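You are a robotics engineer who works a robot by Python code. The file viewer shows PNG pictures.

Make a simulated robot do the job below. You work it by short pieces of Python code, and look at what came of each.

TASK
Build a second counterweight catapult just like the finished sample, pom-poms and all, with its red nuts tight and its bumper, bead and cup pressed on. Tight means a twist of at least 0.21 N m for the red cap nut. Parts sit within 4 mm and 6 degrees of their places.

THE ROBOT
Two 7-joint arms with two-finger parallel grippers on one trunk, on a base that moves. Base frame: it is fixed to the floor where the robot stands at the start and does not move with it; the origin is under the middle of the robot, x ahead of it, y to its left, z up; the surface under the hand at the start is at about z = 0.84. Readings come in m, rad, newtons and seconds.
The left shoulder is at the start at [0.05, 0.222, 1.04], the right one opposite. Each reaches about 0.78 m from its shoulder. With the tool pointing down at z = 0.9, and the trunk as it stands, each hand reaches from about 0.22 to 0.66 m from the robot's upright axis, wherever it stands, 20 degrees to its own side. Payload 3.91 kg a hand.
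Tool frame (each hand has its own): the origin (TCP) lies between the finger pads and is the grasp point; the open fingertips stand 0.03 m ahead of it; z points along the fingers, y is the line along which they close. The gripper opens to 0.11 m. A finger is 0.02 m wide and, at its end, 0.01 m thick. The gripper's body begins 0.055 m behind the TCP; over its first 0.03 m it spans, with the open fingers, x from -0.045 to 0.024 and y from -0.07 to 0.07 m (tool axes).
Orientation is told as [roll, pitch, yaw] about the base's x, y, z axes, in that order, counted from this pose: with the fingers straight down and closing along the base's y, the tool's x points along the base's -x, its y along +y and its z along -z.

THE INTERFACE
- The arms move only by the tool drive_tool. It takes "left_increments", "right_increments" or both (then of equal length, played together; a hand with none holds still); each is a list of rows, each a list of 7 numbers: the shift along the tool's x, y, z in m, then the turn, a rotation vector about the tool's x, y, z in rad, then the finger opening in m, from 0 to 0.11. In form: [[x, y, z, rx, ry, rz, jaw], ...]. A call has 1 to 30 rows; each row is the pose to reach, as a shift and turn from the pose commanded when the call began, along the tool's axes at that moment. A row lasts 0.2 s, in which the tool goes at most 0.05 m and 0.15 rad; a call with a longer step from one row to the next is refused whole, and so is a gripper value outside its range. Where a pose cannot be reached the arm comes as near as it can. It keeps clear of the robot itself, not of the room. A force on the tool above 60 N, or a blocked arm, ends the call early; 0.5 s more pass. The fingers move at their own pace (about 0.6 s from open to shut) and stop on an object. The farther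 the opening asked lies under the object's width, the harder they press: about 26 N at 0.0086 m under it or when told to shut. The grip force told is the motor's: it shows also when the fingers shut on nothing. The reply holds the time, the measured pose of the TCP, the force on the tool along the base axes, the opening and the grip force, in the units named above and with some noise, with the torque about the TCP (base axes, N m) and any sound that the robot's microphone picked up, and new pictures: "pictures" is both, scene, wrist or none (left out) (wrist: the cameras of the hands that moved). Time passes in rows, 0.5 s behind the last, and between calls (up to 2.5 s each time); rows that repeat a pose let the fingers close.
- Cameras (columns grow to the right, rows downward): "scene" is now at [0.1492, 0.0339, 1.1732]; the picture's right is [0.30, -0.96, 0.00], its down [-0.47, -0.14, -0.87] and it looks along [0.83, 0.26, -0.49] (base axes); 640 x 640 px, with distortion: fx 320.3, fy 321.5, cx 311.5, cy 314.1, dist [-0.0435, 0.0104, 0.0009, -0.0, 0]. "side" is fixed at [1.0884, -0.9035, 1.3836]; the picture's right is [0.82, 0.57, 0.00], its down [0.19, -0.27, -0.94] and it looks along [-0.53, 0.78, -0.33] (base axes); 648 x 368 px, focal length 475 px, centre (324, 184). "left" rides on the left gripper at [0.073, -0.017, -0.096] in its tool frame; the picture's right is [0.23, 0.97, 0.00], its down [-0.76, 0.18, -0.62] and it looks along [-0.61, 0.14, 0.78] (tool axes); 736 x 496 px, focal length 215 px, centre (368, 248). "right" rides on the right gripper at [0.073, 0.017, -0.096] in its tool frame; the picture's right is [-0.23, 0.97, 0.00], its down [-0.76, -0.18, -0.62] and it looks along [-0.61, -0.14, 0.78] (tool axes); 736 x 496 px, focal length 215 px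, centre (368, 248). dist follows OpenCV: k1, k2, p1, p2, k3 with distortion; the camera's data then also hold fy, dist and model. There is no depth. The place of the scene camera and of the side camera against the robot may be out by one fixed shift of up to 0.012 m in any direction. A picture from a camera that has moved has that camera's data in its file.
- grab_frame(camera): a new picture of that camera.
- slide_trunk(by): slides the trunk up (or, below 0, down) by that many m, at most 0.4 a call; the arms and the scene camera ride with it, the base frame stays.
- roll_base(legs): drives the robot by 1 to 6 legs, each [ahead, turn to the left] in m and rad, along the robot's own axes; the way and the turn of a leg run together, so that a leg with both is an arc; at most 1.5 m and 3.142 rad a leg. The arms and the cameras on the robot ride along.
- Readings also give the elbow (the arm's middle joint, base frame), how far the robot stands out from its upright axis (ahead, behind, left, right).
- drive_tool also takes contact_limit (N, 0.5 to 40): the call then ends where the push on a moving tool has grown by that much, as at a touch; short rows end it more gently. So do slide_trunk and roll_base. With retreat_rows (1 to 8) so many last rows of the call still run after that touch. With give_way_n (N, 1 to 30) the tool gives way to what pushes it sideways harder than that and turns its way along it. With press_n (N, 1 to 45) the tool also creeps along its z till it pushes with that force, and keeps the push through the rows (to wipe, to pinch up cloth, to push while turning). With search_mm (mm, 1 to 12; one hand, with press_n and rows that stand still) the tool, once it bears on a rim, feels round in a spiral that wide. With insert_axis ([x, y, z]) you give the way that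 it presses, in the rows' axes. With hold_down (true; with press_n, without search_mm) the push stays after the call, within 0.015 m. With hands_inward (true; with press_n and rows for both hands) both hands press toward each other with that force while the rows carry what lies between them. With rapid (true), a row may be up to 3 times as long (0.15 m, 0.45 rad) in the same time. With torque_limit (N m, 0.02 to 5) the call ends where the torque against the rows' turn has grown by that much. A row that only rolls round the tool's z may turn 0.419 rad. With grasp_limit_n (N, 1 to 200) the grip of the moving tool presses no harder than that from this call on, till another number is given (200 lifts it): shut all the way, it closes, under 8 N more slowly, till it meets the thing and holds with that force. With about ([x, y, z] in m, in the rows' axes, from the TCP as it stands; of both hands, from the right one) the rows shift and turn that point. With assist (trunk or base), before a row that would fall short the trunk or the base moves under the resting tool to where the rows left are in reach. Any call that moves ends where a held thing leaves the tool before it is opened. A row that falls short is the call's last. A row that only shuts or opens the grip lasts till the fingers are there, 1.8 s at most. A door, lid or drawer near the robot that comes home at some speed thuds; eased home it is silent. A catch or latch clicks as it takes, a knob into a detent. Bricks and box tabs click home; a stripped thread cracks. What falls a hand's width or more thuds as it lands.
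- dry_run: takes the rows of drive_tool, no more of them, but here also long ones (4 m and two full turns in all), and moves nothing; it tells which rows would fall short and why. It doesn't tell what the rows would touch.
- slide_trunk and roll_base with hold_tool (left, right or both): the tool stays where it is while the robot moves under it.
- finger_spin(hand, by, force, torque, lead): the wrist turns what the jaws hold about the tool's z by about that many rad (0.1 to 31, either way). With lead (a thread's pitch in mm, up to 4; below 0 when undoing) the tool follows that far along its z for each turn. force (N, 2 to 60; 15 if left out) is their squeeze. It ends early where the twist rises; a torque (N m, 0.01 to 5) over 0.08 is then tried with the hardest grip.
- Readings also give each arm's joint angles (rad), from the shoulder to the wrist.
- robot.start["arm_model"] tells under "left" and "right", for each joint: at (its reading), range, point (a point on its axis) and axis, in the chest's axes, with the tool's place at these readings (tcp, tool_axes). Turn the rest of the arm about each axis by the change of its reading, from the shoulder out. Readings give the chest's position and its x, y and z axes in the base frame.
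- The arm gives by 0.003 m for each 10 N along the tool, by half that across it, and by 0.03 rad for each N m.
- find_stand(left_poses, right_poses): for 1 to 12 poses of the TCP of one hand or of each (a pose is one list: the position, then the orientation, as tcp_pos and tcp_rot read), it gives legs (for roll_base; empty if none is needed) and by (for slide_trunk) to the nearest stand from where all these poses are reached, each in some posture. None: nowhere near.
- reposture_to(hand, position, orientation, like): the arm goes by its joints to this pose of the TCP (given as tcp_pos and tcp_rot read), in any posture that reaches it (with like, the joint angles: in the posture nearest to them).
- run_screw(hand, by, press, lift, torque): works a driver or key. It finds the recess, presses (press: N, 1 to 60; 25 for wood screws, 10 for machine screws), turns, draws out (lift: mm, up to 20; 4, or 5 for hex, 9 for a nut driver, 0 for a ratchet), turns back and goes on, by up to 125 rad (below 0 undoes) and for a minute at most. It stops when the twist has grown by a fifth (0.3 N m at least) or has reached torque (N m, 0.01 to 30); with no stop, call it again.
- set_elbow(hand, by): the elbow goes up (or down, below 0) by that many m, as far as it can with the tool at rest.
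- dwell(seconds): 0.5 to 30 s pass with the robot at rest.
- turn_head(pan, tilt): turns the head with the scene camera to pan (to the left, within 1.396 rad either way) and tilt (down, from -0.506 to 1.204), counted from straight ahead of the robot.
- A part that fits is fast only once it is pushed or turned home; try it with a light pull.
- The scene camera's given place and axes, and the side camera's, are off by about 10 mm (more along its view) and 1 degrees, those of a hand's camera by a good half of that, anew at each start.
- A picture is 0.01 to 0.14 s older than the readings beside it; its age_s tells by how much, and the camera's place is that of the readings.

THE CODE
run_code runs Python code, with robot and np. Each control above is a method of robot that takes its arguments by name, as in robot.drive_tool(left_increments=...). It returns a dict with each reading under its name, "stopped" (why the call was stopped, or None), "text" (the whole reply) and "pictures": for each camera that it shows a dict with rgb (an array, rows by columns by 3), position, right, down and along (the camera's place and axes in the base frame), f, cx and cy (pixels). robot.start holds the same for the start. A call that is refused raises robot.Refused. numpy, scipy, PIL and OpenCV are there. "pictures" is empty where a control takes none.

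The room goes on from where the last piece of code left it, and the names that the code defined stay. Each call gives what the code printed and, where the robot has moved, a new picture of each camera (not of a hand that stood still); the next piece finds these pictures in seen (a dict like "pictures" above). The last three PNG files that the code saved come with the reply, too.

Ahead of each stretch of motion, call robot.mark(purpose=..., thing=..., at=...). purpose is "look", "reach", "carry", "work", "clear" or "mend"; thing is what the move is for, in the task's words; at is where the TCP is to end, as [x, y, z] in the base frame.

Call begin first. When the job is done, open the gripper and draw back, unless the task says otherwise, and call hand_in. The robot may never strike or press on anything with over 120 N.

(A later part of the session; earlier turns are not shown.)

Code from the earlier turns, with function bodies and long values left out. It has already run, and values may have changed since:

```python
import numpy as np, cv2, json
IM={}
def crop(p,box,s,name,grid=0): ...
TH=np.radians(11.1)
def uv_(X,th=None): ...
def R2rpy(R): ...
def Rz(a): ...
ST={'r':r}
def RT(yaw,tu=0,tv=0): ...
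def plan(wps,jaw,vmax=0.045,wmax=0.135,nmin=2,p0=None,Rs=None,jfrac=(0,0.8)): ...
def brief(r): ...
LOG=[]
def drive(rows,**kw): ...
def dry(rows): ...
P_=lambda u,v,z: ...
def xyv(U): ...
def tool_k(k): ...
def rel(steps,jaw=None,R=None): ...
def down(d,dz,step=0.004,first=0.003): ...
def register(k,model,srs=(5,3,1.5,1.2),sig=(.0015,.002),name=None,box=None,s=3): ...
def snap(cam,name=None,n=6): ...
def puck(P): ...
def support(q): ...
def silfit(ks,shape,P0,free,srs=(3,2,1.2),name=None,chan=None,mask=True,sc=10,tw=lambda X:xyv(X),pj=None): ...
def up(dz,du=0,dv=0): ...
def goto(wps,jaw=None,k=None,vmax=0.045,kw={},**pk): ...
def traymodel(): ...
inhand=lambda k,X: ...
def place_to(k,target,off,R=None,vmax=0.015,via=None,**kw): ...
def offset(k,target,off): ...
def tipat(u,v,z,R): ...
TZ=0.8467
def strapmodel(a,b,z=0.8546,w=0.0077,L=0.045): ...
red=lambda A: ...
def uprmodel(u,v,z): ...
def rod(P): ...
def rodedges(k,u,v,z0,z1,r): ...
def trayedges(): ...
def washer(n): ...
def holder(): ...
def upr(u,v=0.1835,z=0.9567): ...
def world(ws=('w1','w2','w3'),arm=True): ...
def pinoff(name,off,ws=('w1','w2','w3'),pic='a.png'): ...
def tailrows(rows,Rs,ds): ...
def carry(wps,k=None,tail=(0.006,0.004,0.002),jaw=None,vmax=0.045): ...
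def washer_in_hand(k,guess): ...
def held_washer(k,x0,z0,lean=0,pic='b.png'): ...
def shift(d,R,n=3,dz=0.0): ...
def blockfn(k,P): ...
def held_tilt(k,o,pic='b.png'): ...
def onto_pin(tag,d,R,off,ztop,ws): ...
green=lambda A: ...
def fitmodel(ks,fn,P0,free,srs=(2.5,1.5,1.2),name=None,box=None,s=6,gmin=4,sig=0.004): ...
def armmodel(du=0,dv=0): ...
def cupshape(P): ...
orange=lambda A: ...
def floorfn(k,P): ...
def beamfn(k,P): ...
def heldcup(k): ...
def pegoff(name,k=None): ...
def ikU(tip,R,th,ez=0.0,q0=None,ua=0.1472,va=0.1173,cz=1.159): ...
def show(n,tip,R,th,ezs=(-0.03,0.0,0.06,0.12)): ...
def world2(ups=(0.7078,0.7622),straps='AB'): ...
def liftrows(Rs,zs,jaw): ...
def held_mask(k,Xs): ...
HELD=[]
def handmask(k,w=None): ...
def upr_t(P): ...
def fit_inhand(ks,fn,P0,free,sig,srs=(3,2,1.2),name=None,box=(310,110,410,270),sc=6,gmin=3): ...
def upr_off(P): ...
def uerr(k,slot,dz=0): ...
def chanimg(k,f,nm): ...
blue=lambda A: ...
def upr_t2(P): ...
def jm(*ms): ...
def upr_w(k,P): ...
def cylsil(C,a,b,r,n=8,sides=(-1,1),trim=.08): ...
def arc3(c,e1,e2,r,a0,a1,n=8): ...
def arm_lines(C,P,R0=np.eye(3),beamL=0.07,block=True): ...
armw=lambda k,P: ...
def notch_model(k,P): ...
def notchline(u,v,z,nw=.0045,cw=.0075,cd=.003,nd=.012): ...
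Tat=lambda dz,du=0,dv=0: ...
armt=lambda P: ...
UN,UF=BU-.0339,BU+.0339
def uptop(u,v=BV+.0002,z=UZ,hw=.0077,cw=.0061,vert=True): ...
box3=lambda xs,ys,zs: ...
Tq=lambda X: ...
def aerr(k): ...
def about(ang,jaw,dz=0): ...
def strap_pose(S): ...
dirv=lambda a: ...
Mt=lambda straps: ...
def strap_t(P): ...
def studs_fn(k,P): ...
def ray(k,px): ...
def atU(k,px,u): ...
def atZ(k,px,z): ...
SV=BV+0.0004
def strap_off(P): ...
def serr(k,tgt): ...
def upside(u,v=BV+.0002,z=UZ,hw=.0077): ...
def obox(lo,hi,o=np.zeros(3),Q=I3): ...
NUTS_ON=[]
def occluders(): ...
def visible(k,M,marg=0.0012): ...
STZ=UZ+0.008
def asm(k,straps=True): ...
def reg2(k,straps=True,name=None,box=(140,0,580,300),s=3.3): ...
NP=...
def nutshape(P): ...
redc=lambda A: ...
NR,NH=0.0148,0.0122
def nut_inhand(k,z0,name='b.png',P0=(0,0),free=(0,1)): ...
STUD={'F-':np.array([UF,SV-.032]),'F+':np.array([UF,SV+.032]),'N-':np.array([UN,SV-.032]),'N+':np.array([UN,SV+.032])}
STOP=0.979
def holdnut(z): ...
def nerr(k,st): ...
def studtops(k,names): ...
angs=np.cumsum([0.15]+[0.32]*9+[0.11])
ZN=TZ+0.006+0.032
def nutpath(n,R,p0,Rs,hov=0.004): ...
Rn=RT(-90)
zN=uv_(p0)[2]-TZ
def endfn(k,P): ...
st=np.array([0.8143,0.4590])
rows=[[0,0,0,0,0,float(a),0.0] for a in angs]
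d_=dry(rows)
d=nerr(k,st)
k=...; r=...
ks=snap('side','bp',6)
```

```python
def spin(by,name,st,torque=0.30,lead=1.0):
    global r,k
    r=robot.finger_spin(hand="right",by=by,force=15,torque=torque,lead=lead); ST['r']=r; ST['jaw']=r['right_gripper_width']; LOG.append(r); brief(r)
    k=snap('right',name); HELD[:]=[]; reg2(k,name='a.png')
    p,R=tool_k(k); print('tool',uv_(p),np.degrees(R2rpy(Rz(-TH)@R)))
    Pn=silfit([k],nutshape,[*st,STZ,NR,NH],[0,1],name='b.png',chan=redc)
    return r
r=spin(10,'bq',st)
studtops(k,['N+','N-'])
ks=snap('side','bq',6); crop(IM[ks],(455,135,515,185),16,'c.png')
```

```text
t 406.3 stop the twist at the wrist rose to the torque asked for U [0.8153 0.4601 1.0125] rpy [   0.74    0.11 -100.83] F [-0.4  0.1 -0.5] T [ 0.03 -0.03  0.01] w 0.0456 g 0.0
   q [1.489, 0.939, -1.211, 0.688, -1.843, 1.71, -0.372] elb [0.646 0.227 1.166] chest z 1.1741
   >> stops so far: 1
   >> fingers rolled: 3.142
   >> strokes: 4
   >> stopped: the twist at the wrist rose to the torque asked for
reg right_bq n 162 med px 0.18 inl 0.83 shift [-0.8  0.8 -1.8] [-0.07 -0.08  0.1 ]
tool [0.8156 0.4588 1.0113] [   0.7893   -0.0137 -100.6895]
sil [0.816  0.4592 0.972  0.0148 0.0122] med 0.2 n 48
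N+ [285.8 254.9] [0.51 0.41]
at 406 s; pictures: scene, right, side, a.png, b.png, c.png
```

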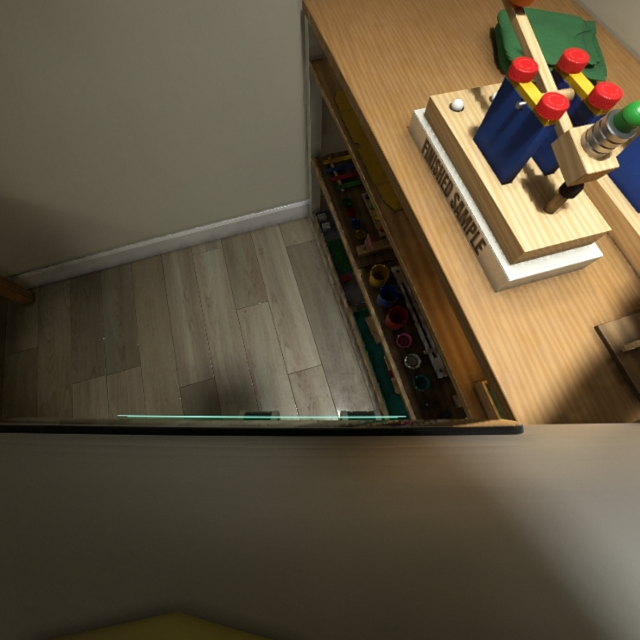

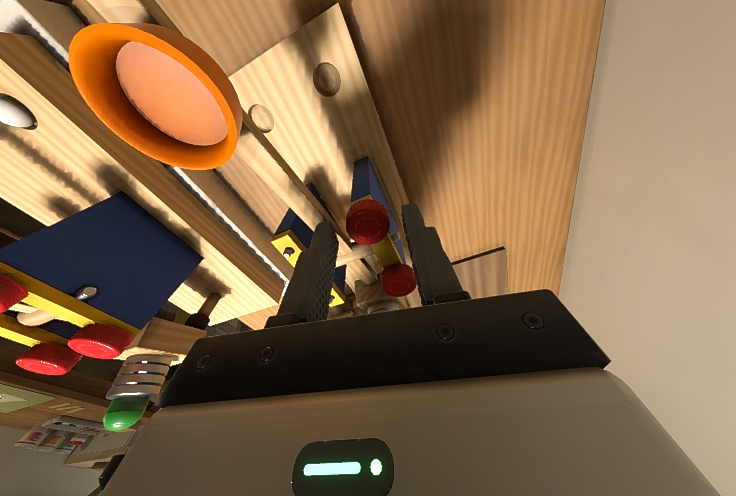

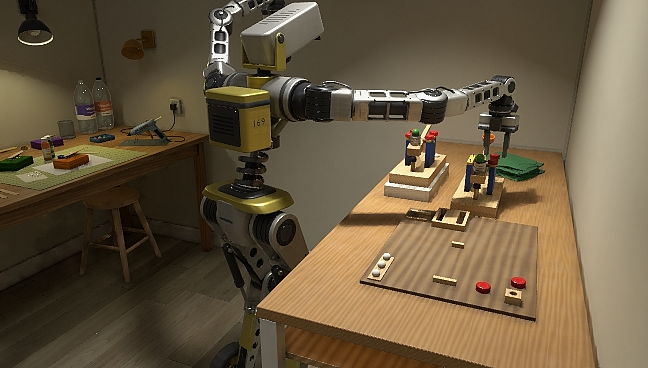

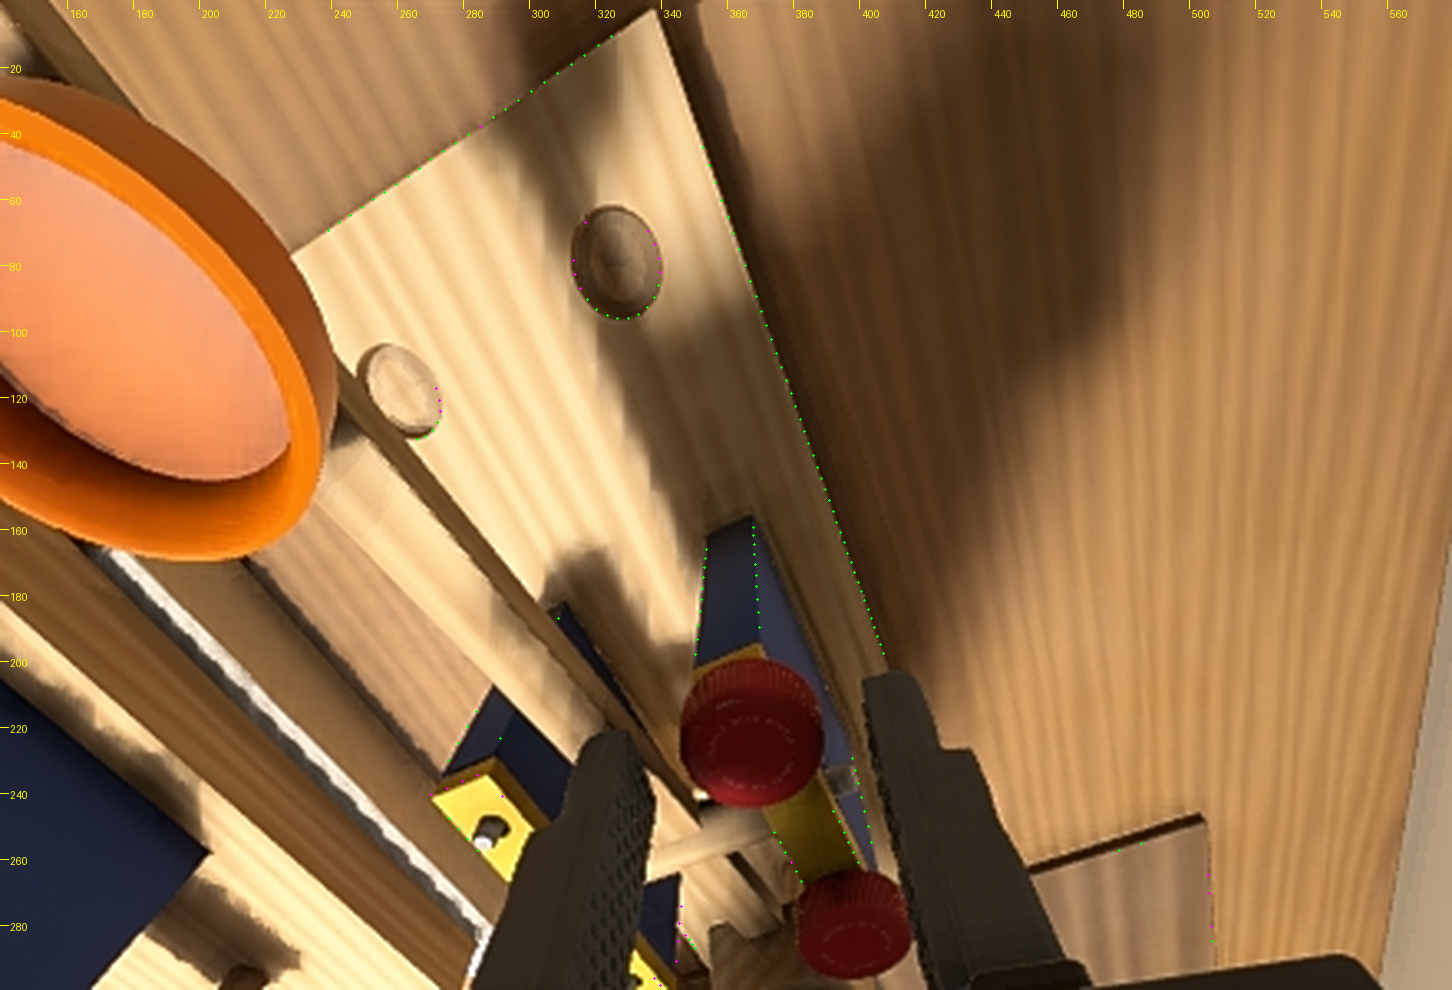

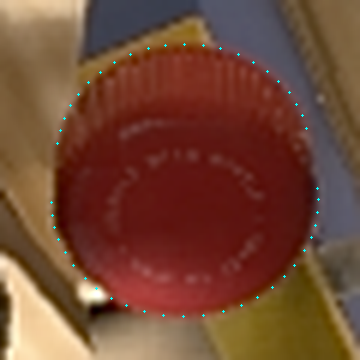

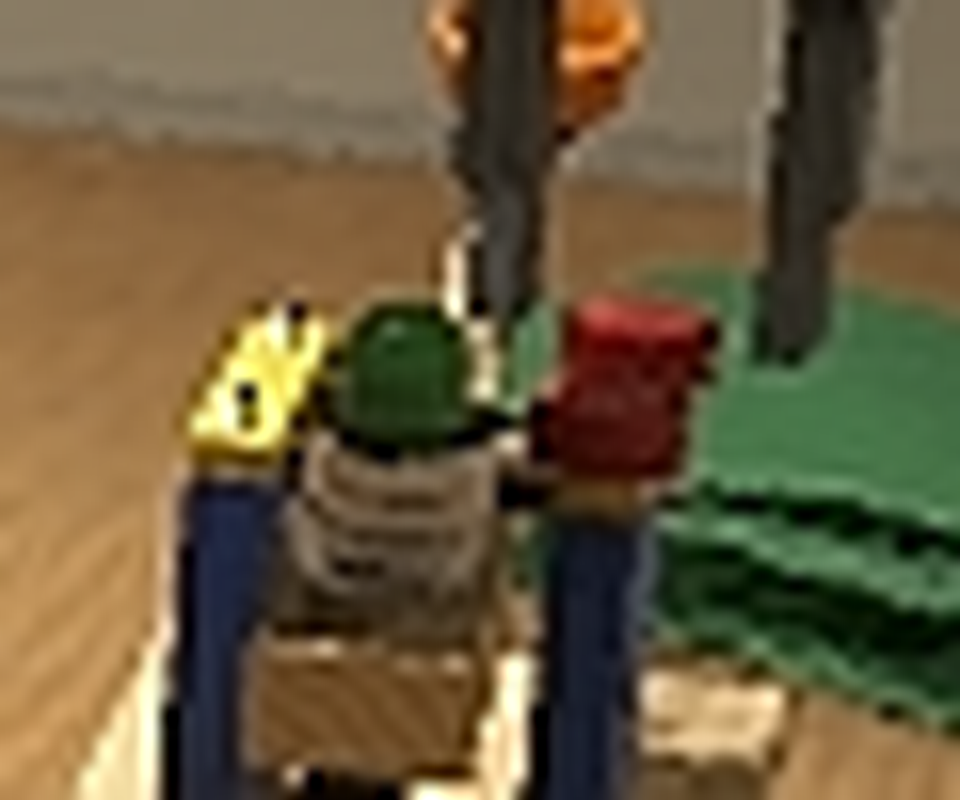

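```python
p0,Rs=tool_k(k); Rn=RT(-90); ST['jaw']=0.046
robot.mark(purpose="reach",thing="third red nut",at=list(map(float,P_(*NP['n4'],ZN))))
T=P_(*NP['n4'],ZN+0.003)
W=[(p0+[0,0,0.028],Rs),(P_(0.828,0.41,1.056),RT(-98)),(P_(0.842,0.30,1.056),RT(-95)),(P_(0.853,0.05,1.01),Rn),(T+xyv((-0.001,0.02,0.075)),Rn),(T+[0,0,0.03],Rn),(T,Rn)]
rows=plan(W,0.046,p0=p0,Rs=Rs)
for row in rows: print(np.round(uv_(p0+Rs@np.array(row[:3])),4))
d_=dry(rows); assert 'every row is in reach' in d_['text']
r=drive(rows)
k=snap('right','br'); HELD[:]=[]
register(k,Mt([]),sig=(.002,.003),name='a.png',box=(0,0,700,330),s=2)
Pn=silfit([k],nutshape,[*NP['n4'],TZ,NR,NH],[0,1],name='b.png',chan=redc)
d=offset(k,(*Pn[:2],ZN),np.zeros(3))
```

```text
[0.8156 0.4588 1.0257]
[0.8195 0.4447 1.0497]
[0.8292 0.4034 1.056 ]
[0.8357 0.3608 1.056 ]
[0.8404 0.318  1.056 ]
[0.8439 0.2751 1.0552]
[0.8466 0.2323 1.0506]
[0.8485 0.1899 1.043 ]
[0.85   0.1479 1.0335]
[0.8512 0.1061 1.0232]
[0.8525 0.0642 1.0131]
[0.8539 0.0219 1.0046]
[ 0.855  -0.0206  0.9977]
[ 0.856 -0.063  0.99 ]
[ 0.857  -0.1046  0.9791]
[ 0.8583 -0.1413  0.9576]
[ 0.8591 -0.1562  0.9222]
[ 0.8591 -0.1565  0.8978]
[ 0.8591 -0.1565  0.8877]
dry: 19 every row is in reach
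t 410.5 stop None U [ 0.8576 -0.1555  0.8842] rpy [  0.06   0.   -90.23] F [ 0.2 -0.6 -0.6] T [ 0.02 -0.    0.02] w 0.0456 g 0.0
   q [1.74, 2.162, -1.953, 0.761, -1.459, 1.335, -1.672] elb [ 0.58  -0.105  1.142] chest z 1.1719
   >> right joints allow a turn about the tool's z of: [4.712, -1.222]
   >> stops so far: 1
reg right_br n 29 med px 0.08 inl 0.93 shift [-1.9  0.5 -0.6] [-0.01  0.13  0.09]
sil [ 0.8592 -0.1567  0.8467  0.0148  0.0122] med 0.1 n 48
offset mm [-2.8  1.   0.6] rpy [  0.04   0.07 -90.16]
at 410 s; pictures: scene, right, side, a.png, b.png
```

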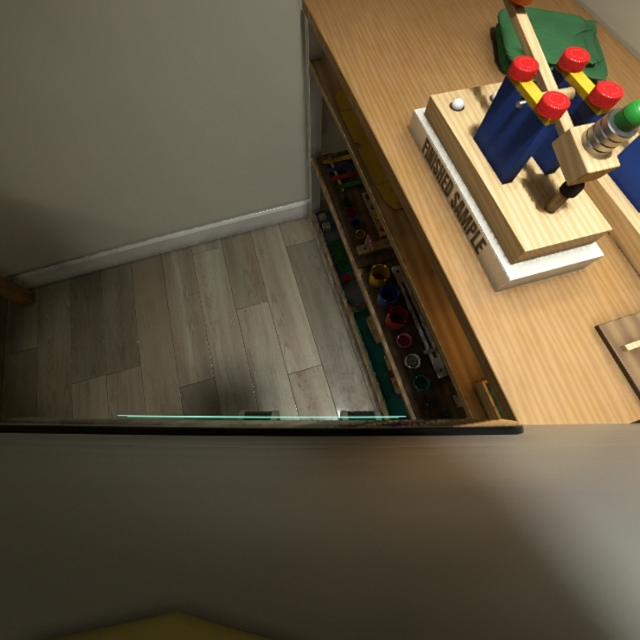

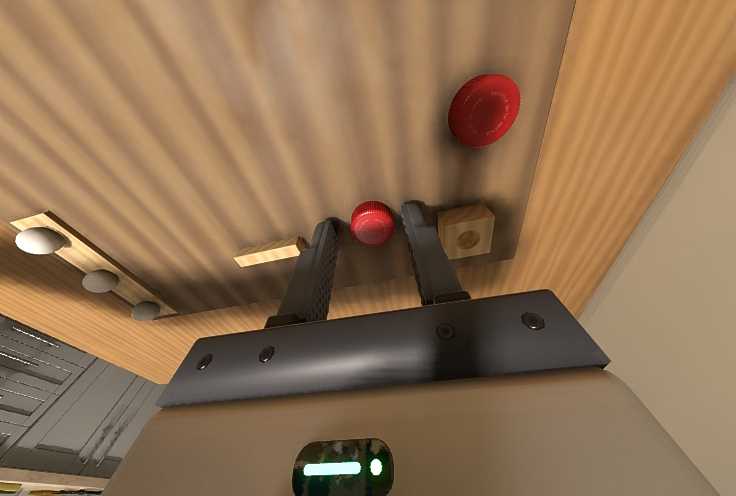

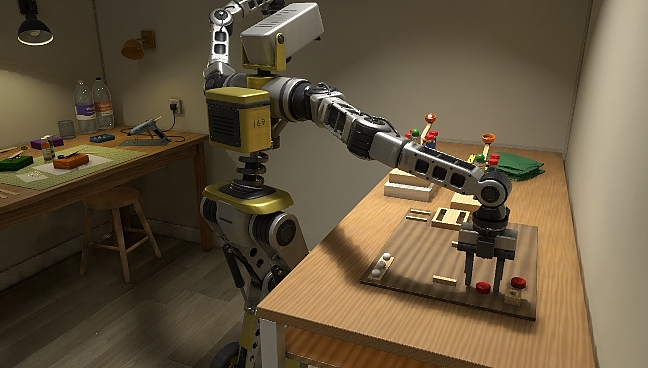

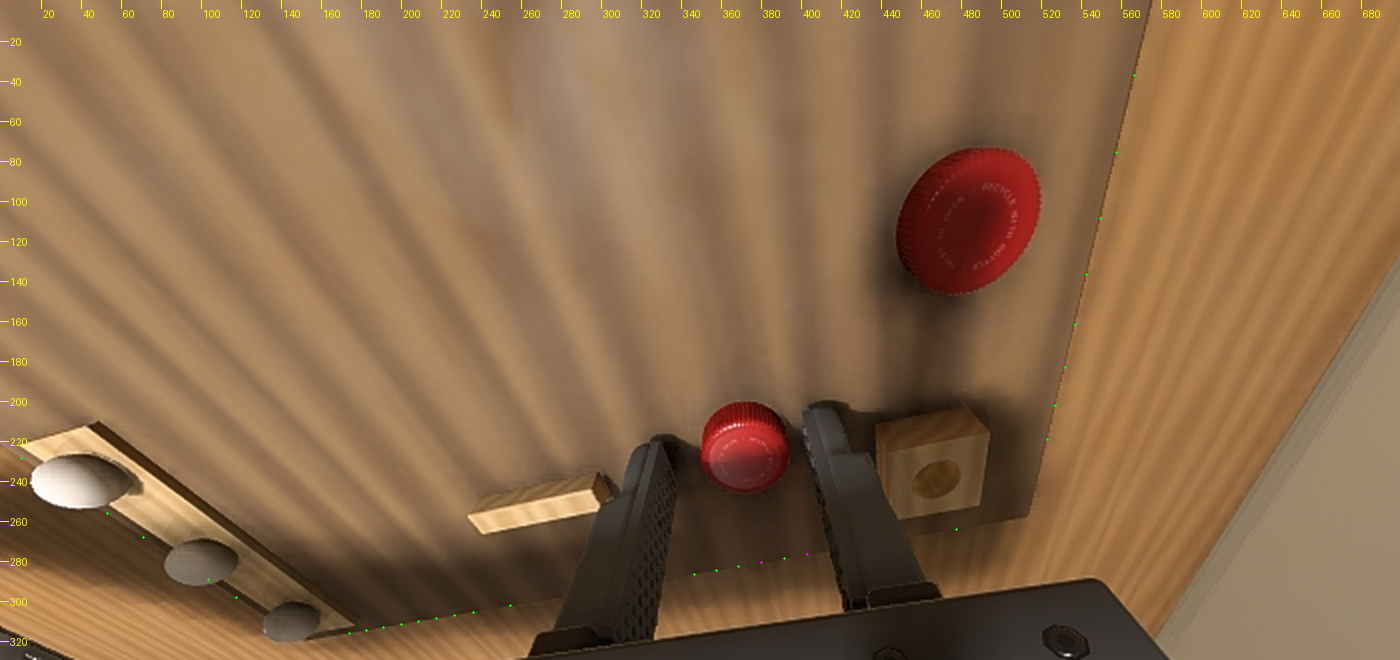

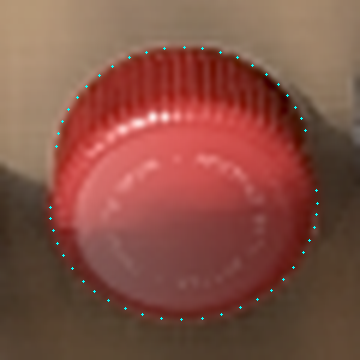

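```python
rows=rel([(0.0022,-0.0007,-0.0002),(0.0024,-0.0008,-0.0003)],R=Rn); rows[1][6]=0.0
r=drive(rows)
k=snap('right','bs'); register(k,Mt([]),sig=(.002,.003)); p0,Rs=tool_k(k)
zN=uv_(p0)[2]-TZ; PN=nut_inhand(k,zN); PNz=nut_inhand(k,zN,free=(0,1,2),name=None)
assert 0.028<r['right_gripper_width']<0.031
offN=np.array([PN[0],0,zN]); st=STUD['N+']+[0.0004,0.0002]; T=P_(*st,STOP)-Rn@offN
robot.mark(purpose="carry",thing="third red nut",at=list(map(float,T-[0,0,0.003])))
W=[(p0+xyv((-0.002,0.007,0.04)),Rs),(P_(0.815,0.08,1.02),Rn),(P_(0.768,0.30,1.075),Rn),(P_(0.755,0.385,1.072),Rn),(T+xyv((0.001,-0.010,0.038)),Rn),(T+[0,0,0.022],Rn),(T+[0,0,0.004],Rn)]
r=carry(W,k=k,tail=(0.004,0.002))
k=snap('right','bt')
HELD[:]=[]; PN=nut_inhand(k,zN); holdnut(zN)
reg2(k,name='a.png')
d=nerr(k,st)
HELD[:]=[]; Pe=fitmodel([k],endfn,[UN+.0005,SV],[0,1],srs=(2,1.2),name='c.png',box=(335,180,400,270),sig=.002); holdnut(zN)
```

```text
t 411.3 stop None U [ 0.8586 -0.157   0.8864] rpy [  0.29   0.11 -90.17] F [ 1.7 -0.1  2.2] T [ 0.02 -0.05  0.02] w 0.0286 g 25.8
   q [1.745, 2.152, -1.953, 0.735, -1.456, 1.337, -1.688] elb [ 0.585 -0.107  1.14 ] chest z 1.1719
   >> right joints allow a turn about the tool's z of: [4.712, -1.222]
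   >> stops so far: 1
reg right_bs n 32 med px 0.14 inl 0.94 shift [-1.5  2.5 -1.1] [0.04 0.12 0.09]
sil [-0.0005 -0.0004 -0.0414  0.0148  0.0122] med 0.16 n 27
sil [ 0.0008 -0.0001 -0.0387  0.0148  0.0122] med 0.1 n 27
dry: 21 every row is in reach
t 415.9 stop None U [0.7521 0.4584 1.0225] rpy [  0.23   0.11 -90.17] F [ 0.3 -0.1 -1.3] T [-0.01 -0.04  0.01] w 0.0286 g 26.4
   q [1.388, 1.063, -1.124, 1.117, -1.782, 1.784, -0.264] elb [0.657 0.187 1.155] chest z 1.1772
   >> right joints allow a turn about the tool's z of: [3.316, -2.618]
   >> stops so far: 1
sil [-0.001  -0.0005 -0.0414  0.0148  0.0122] med 0.18 n 28
reg right_bt n 181 med px 0.16 inl 0.83 shift [-0.8  2.1 -2. ] [-0.17 -0.09  0.32]
nut underside vs stud top [ 3.5 -2.   2.9] axis vs stud [ 3.9 -1. ] rpy [  0.21  -0.17 -89.92]
fit [0.7489 0.4263] med 0.08 n 36
at 416 s; pictures: scene, right, side, b.png, a.png, c.png
```

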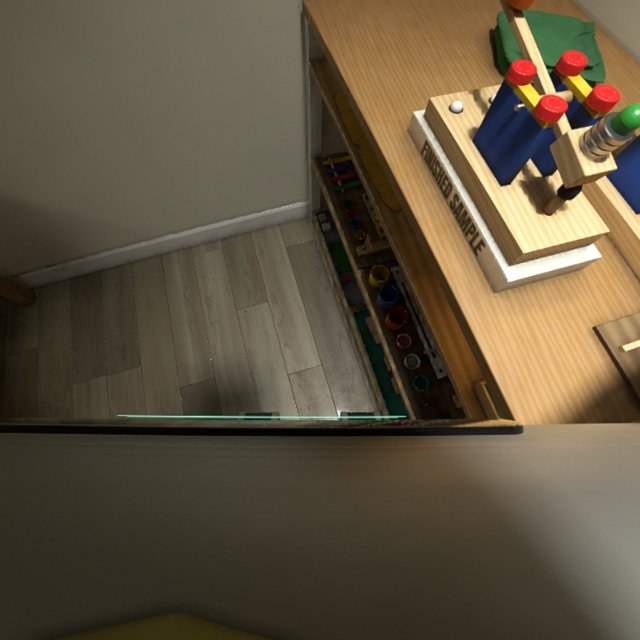

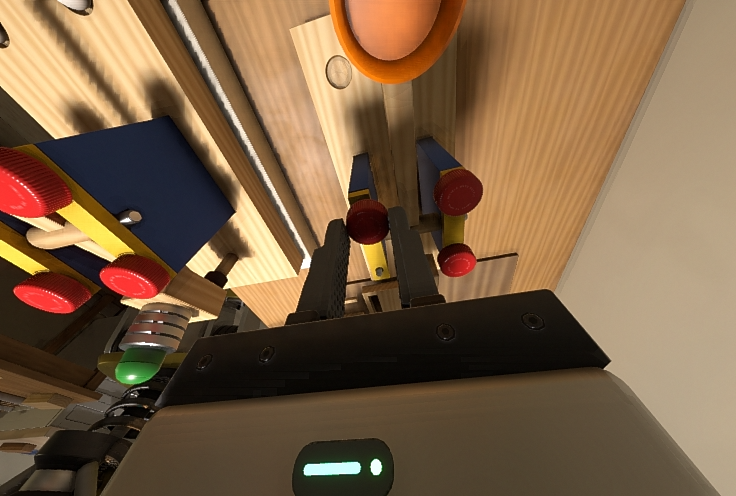

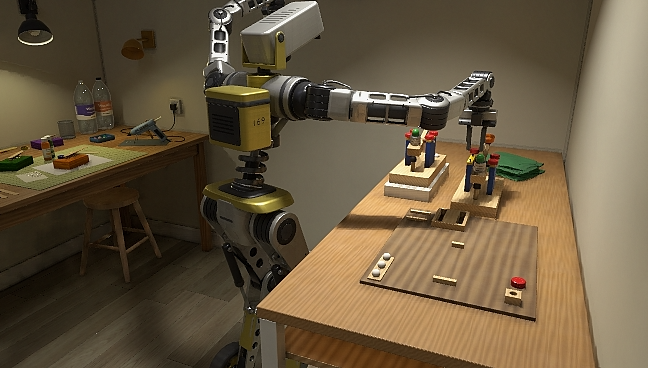

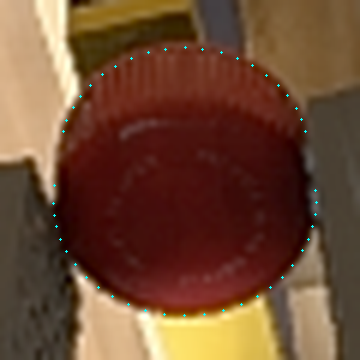

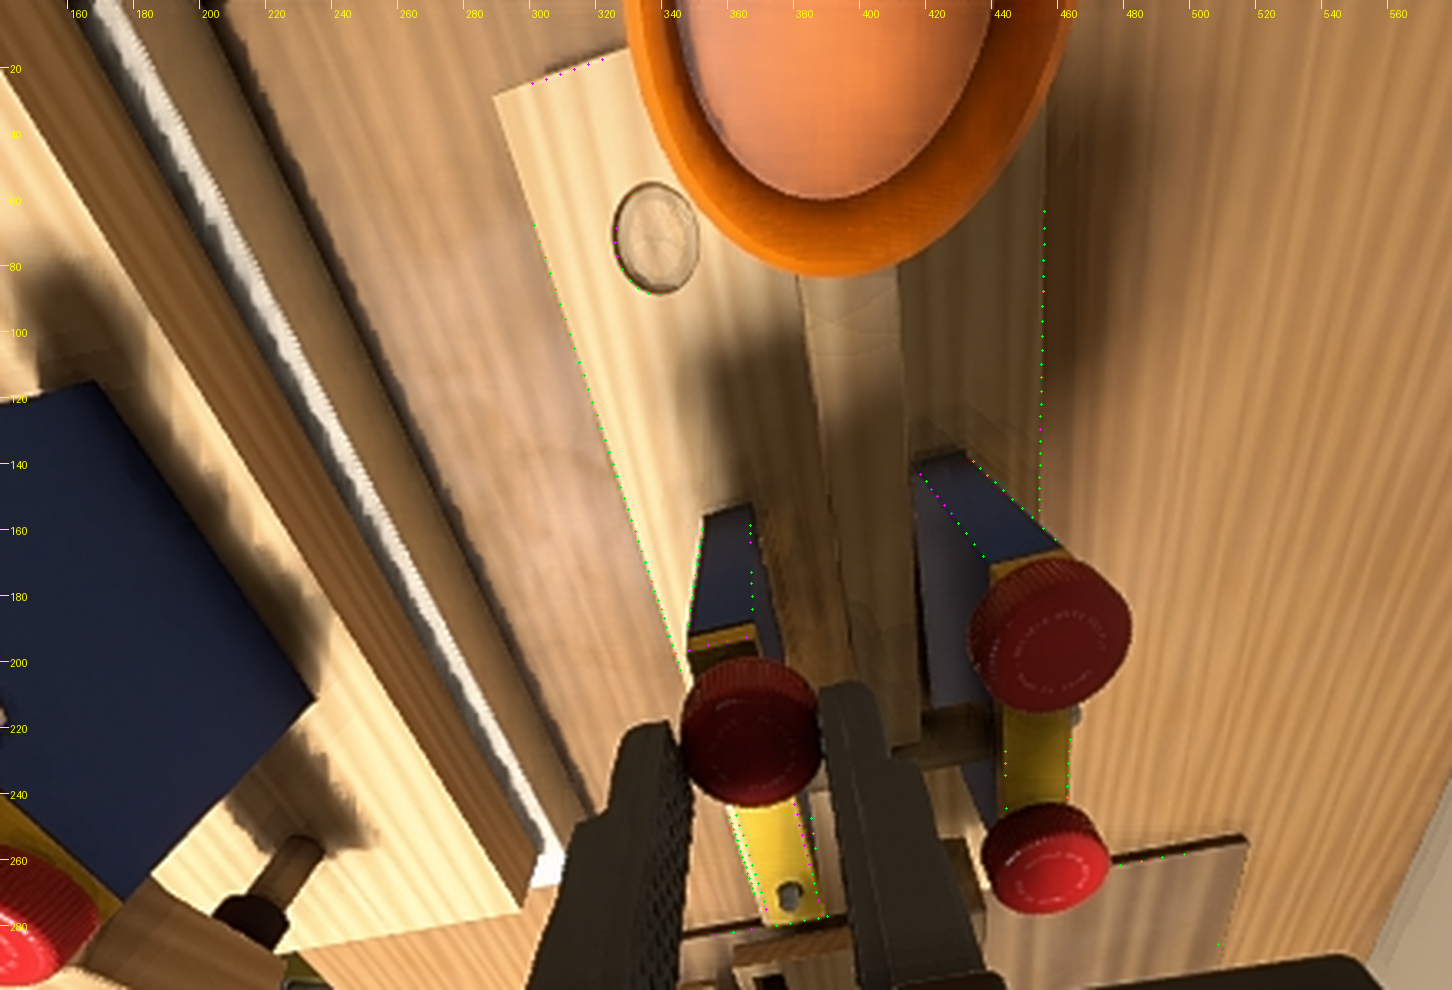

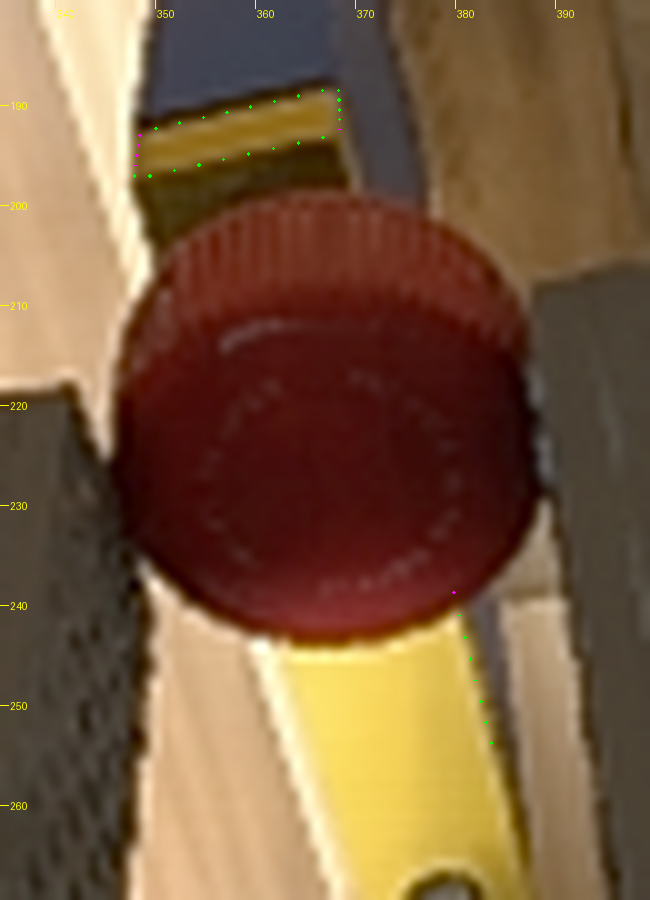

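```python
zN=0.0404; HELD[:]=[]; PN=nut_inhand(k,zN,name=None); holdnut(zN); st=np.array([0.7487,0.4589]); d=nerr(k,st)
r=shift(-d[:2]*0.9,Rn,dz=-0.0015)
k=snap('right','bu'); reg2(k); d=nerr(k,st)
HELD[:]=[]; Pe=fitmodel([k],endfn,[UN+.0005,SV],[0,1],srs=(2,1.2),name='c.png',box=(335,180,400,270),sig=.002); holdnut(zN)
```

```text
sil [-0.0004 -0.0004 -0.0404  0.0148  0.0122] med 0.16 n 28
nut underside vs stud top [ 3.6 -1.2  3.9] axis vs stud [ 3.9 -0.8] rpy [  0.21  -0.17 -89.92]
t 416.6 stop None U [0.7494 0.4577 1.0207] rpy [  0.23   0.11 -90.17] F [ 0.   0.1 -0.2] T [-0.02  0.    0.04] w 0.0286 g 26.2
   q [1.382, 1.065, -1.124, 1.133, -1.78, 1.782, -0.25] elb [0.659 0.191 1.154] chest z 1.1772
   >> right joints allow a turn about the tool's z of: [3.316, -2.618]
   >> stops so far: 1
reg right_bu n 169 med px 0.16 inl 0.91 shift [-1.2  1.4 -1.6] [-0.28 -0.07  0.3 ]
nut underside vs stud top [ 0.4 -0.4  2. ] axis vs stud [0.7 0. ] rpy [  0.29  -0.17 -89.93]
fit [0.7487 0.4261] med 0.12 n 36
at 417 s; pictures: scene, right, side, c.png
```

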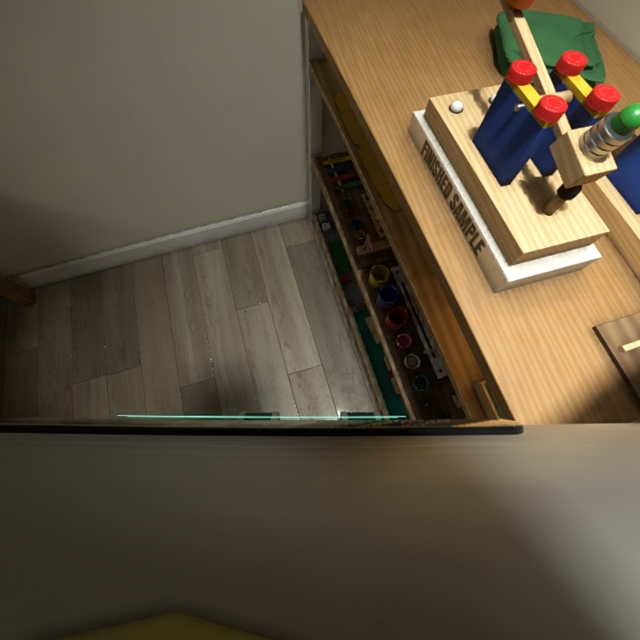

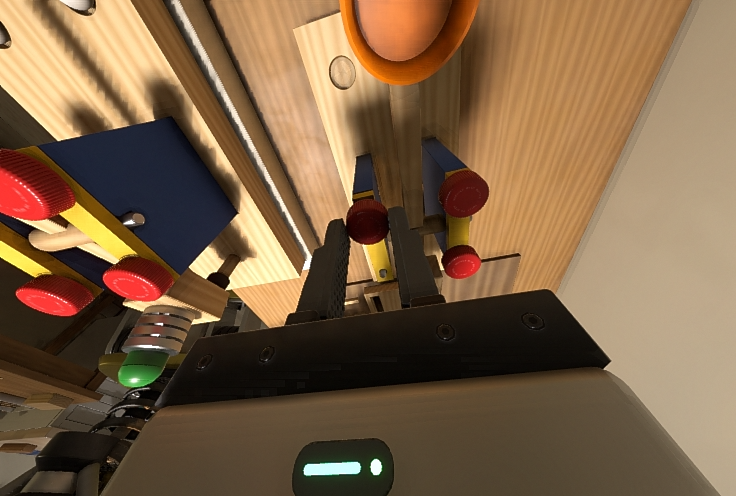

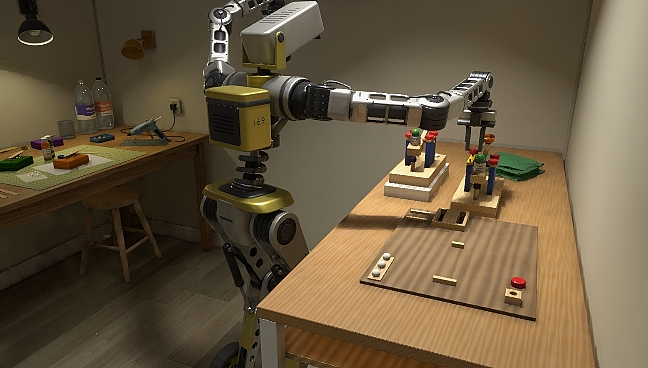

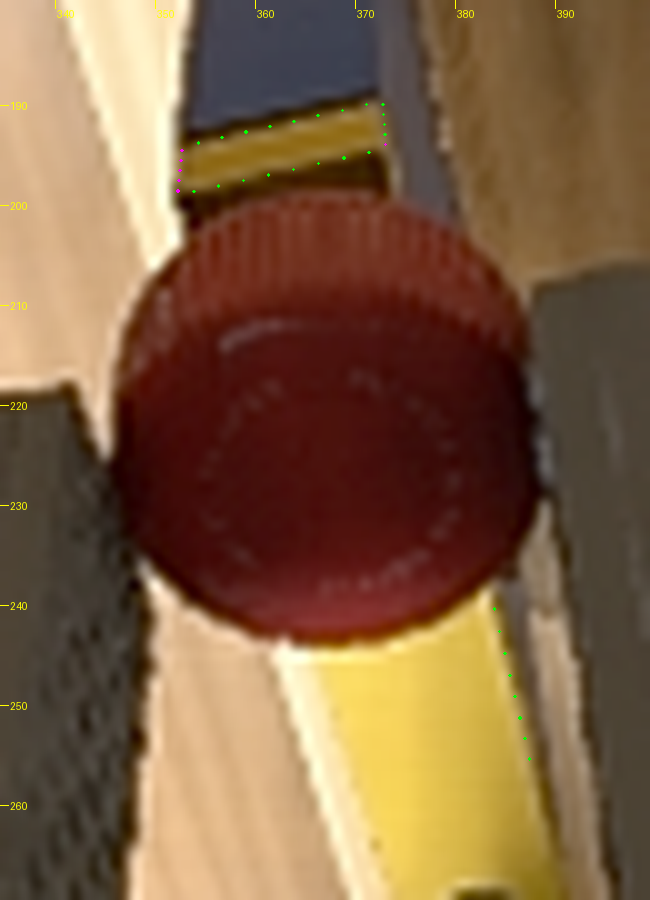

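```python
r=drive(rel(down((-0.0003,0.0),0.0125,step=0.0025,first=0.0015),R=Rn),contact_limit=4)
k=snap('right','bv'); HELD[:]=[]; PN=nut_inhand(k,zN); holdnut(zN); reg2(k); d=nerr(k,st)
def roll(total,step=0.40,jaw=0.0,z=0.0):
    "eased rows that only roll round the tool's z"
    s=np.sign(total); total=abs(total); N=2
    while True:
        i=np.arange(N); w=np.minimum(1,np.minimum((i+.8)/2.0,(N-i-.3)/2.0))
        if total*w.max()/w.sum()<=step: break
        N+=1
    return [[0,0,z,0,0,float(s*a),float(jaw)] for a in np.cumsum(w)/w.sum()*total]
d_=dry(roll(3.1,0.33)); 
```

```text
t 418.2 stop stopped in row 5 (right hand): the force on the tool changed by as much as was asked; the commanded pose now lies on the row's line, as far along as the tool got U [0.7473 0.4587 1.0154] rpy [  0.23   0.11 -90.17] F [0.1 0.3 0.1] T [-0.01 -0.01  0.02] w 0.0286 g 25.7
   q [1.368, 1.065, -1.126, 1.133, -1.78, 1.766, -0.25] elb [0.659 0.192 1.155] chest z 1.1772
   >> right joints allow a turn about the tool's z of: [3.316, -2.618]
   >> stops so far: 1
   >> stopped in row 5 (right hand): the force on the tool changed by as much as was asked; the commanded pose now lies on the row's line, as far along as the tool got
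sil [-0.0001 -0.0003 -0.0404  0.0148  0.0122] med 0.17 n 25
reg right_bv n 167 med px 0.18 inl 0.91 shift [-0.6  1.5 -3. ] [-0.23 -0.16  0.23]
nut underside vs stud top [-0.4 -0.1 -4.4] axis vs stud [-0.1  0.1] rpy [  0.39  -0.18 -89.92]
dry: 11 every row is in reach
at 418 s; pictures: scene, right, side, b.png
```

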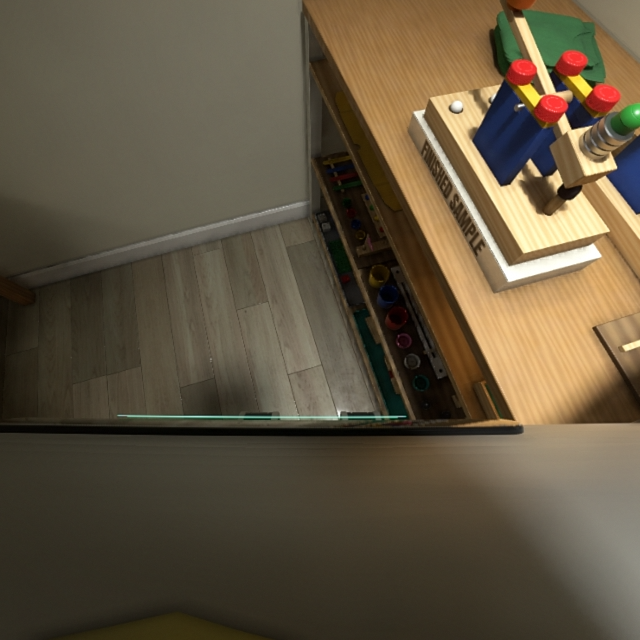

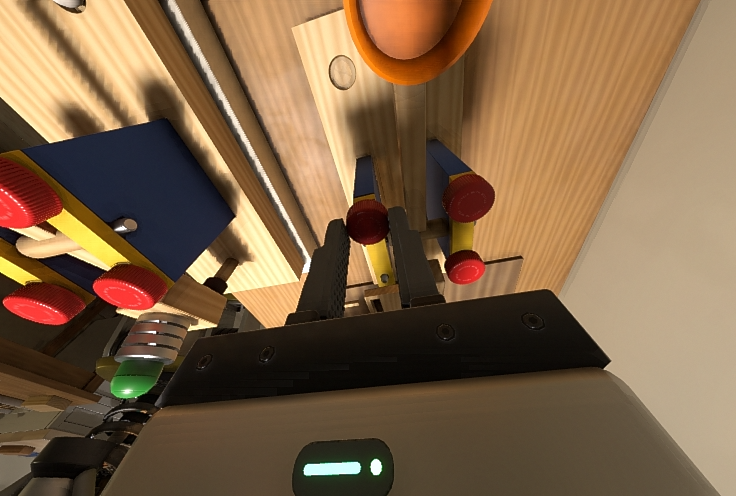

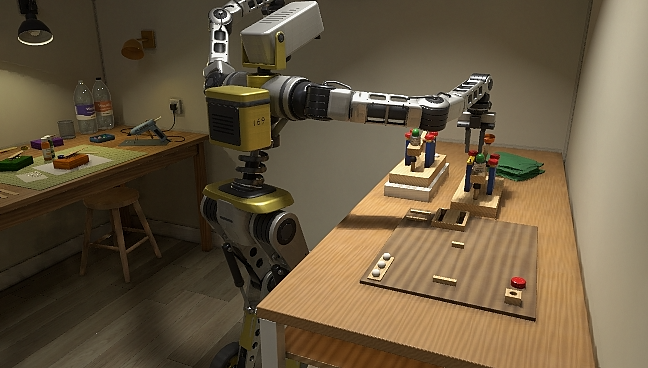

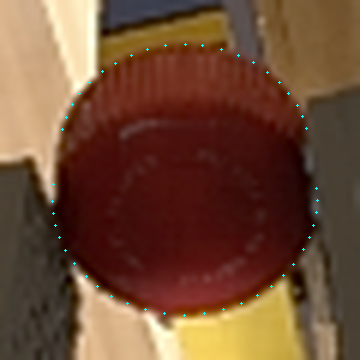

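```python
robot.mark(purpose="work",thing="third red nut",at=list(map(float,P_(*st,STZ+0.039))))
r=drive(roll(3.1,0.33),press_n=3,torque_limit=0.13)
k=snap('right','bw'); HELD[:]=[]; PN=nut_inhand(k,zN); holdnut(zN); reg2(k,name='a.png'); d=nerr(k,st)
back=[[0,0,0,0,0,0,0.040]]+roll(-5.6,0.41,0.040)
print(len(back),back[-1]); d_=dry(back)
```

```text
t 420.8 stop None U [0.7471 0.4601 1.014 ] rpy [ 0.06 -0.06 91.8 ] F [ 0.1 -0.2  2.2] T [-0.04  0.04  0.02] w 0.0286 g 26.1
   q [1.272, 1.033, -0.955, 1.124, -1.868, 1.82, 2.838] elb [0.655 0.195 1.14 ] chest z 1.1772
   >> right joints allow a turn about the tool's z of: [0.175, -5.76]
   >> stops so far: 1
sil [-0.0001 -0.0002 -0.0404  0.0148  0.0122] med 0.18 n 27
reg right_bw n 149 med px 0.26 inl 0.8 shift [ 0.7  0.3 -0.2] [-0.1  -0.05  0.53]
nut underside vs stud top [-0.   0.7 -4.6] axis vs stud [-0.2  0.6] rpy [ 0.15  0.04 92.44]
17 [0, 0, 0.0, 0, 0, -5.6, 0.04]
dry: 17 every row is in reach
at 421 s; pictures: scene, right, side, b.png, a.png
```

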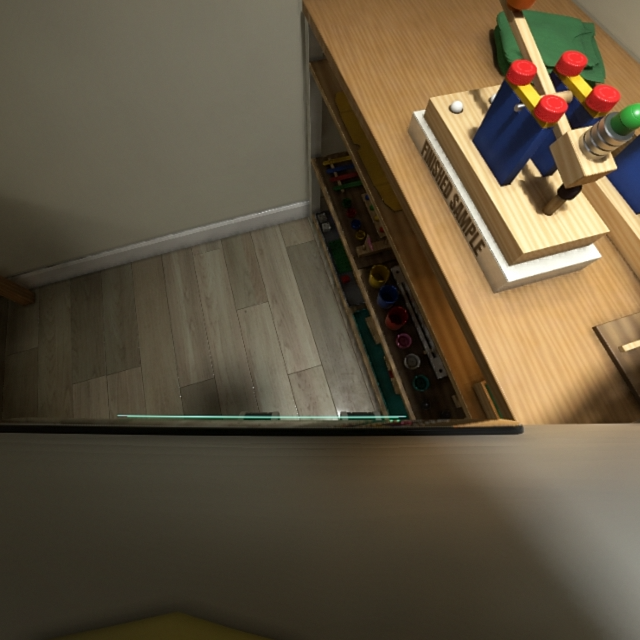

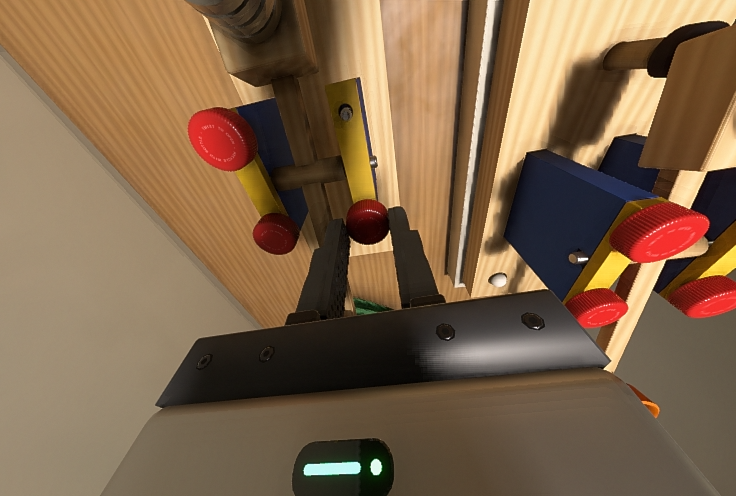

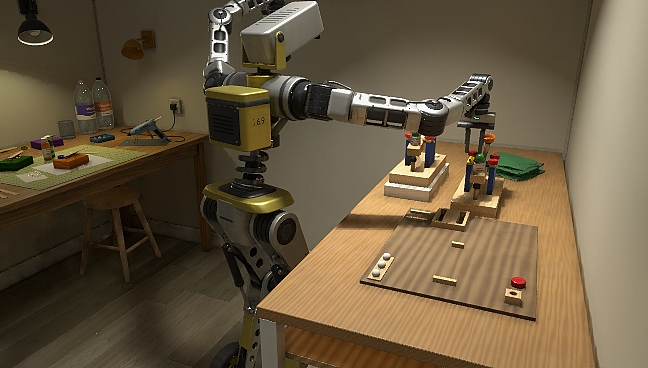

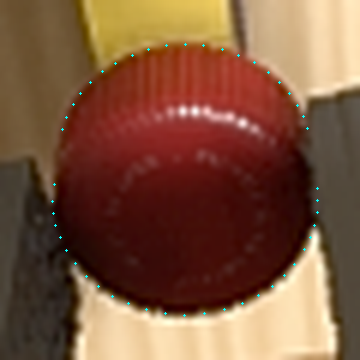

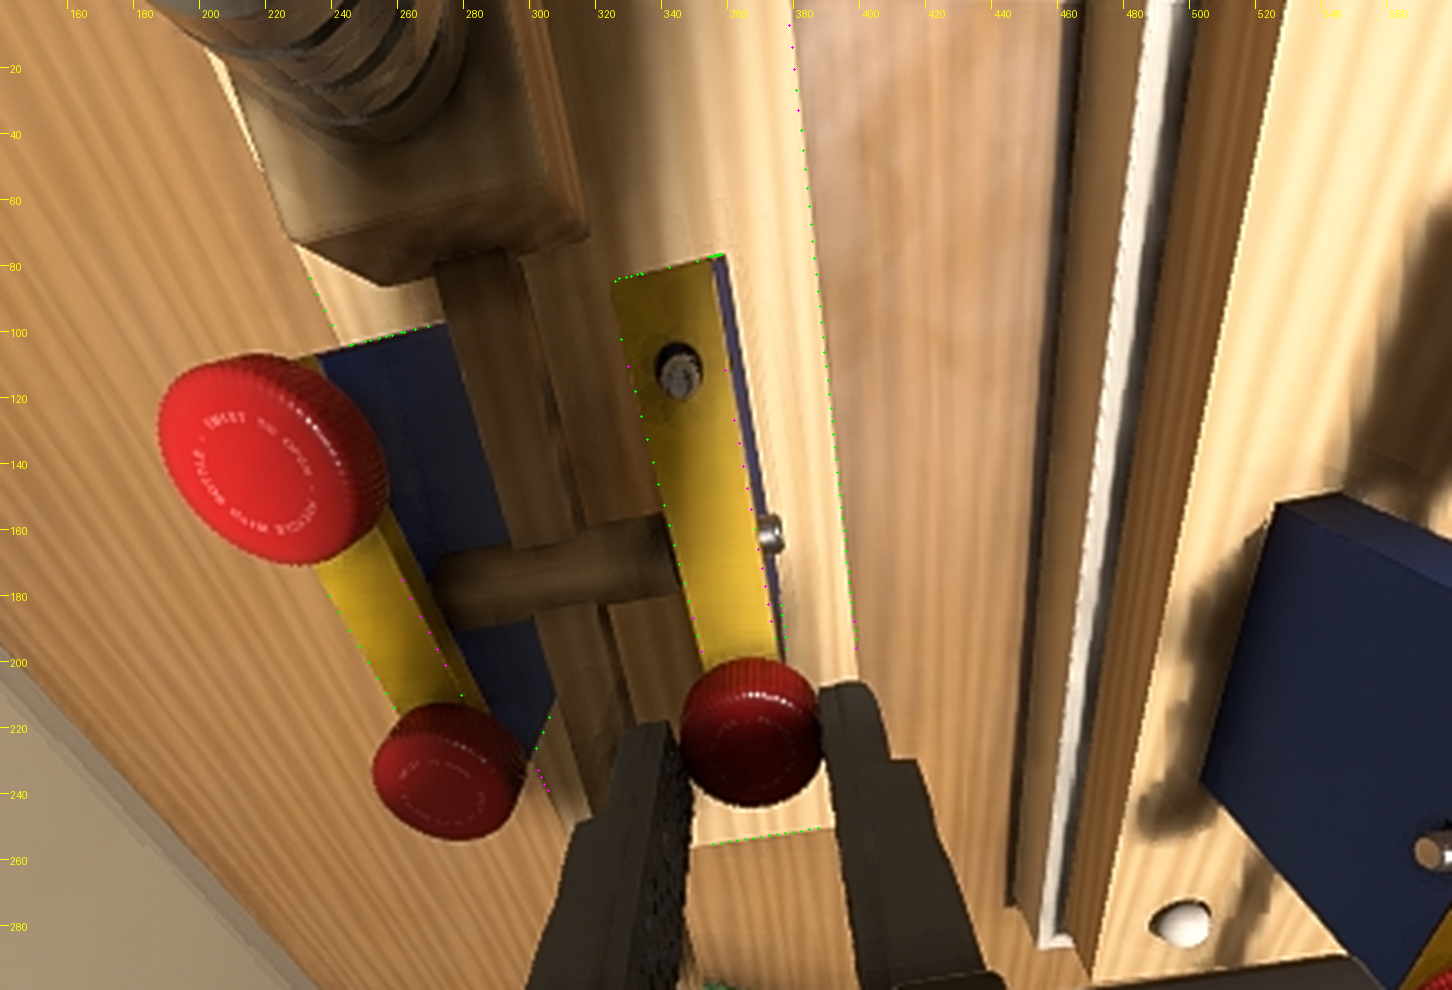

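```python
def stroke(back,fwd,dz=0.0):
    global r
    rows=[[0,0,dz,0,0,0,0.039]]+roll(-back,0.41,0.039,z=dz); rows.append(rows[-1][:6]+[0.0245])
    d_=dry(rows); assert 'every row is in reach' in d_['text']
    r=drive(rows)
    assert r['stopped'] is None and 0.0275<r['right_gripper_width']<0.031, 'grip'
    if fwd:
        rows=roll(fwd,0.38,0.0245); d_=dry(rows); assert 'every row is in reach' in d_['text']
        r=drive(rows,torque_limit=0.12)
    return r
r=stroke(5.5,5.5)
k=snap('right','bx'); HELD[:]=[]; PN=nut_inhand(k,0.039,free=(0,1,2)); holdnut(0.039); reg2(k,name='a.png'); d=nerr(k,st)
```

```text
dry: 17 every row is in reach
t 425.2 stop None U [0.7483 0.4595 1.0138] rpy [ 0.17 -0.06 47.34] F [-0.1  0.9  0.3] T [0.03 0.03 0.02] w 0.0294 g 13.5
   q [1.389, 1.068, -1.169, 1.127, -1.754, 1.747, -2.649] elb [0.66  0.191 1.156] chest z 1.1772
   >> right joints allow a turn about the tool's z of: [5.585, -0.349]
   >> stops so far: 1
dry: 16 every row is in reach
t 428.8 stop None U [0.7476 0.4602 1.013 ] rpy [ 0.06 -0.11 92.09] F [ 0.4 -1.9  0.1] T [0.01 0.01 0.01] w 0.0294 g 12.8
   q [1.269, 1.03, -0.946, 1.126, -1.874, 1.824, 2.836] elb [0.655 0.197 1.138] chest z 1.1755
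   >> right joints allow a turn about the tool's z of: [0.175, -5.76]
   >> stops so far: 1
sil [ 0.0006 -0.     -0.0377  0.0148  0.0122] med 0.05 n 26
reg right_bx n 140 med px 0.22 inl 0.81 shift [ 0.2 -1.2 -1.4] [-0.12  0.02  0.46]
nut underside vs stud top [-0.3 -0.  -3.9] axis vs stud [-0.3  0.5] rpy [ 0.06  0.08 92.53]
at 429 s; pictures: scene, side, b.png, a.png
```

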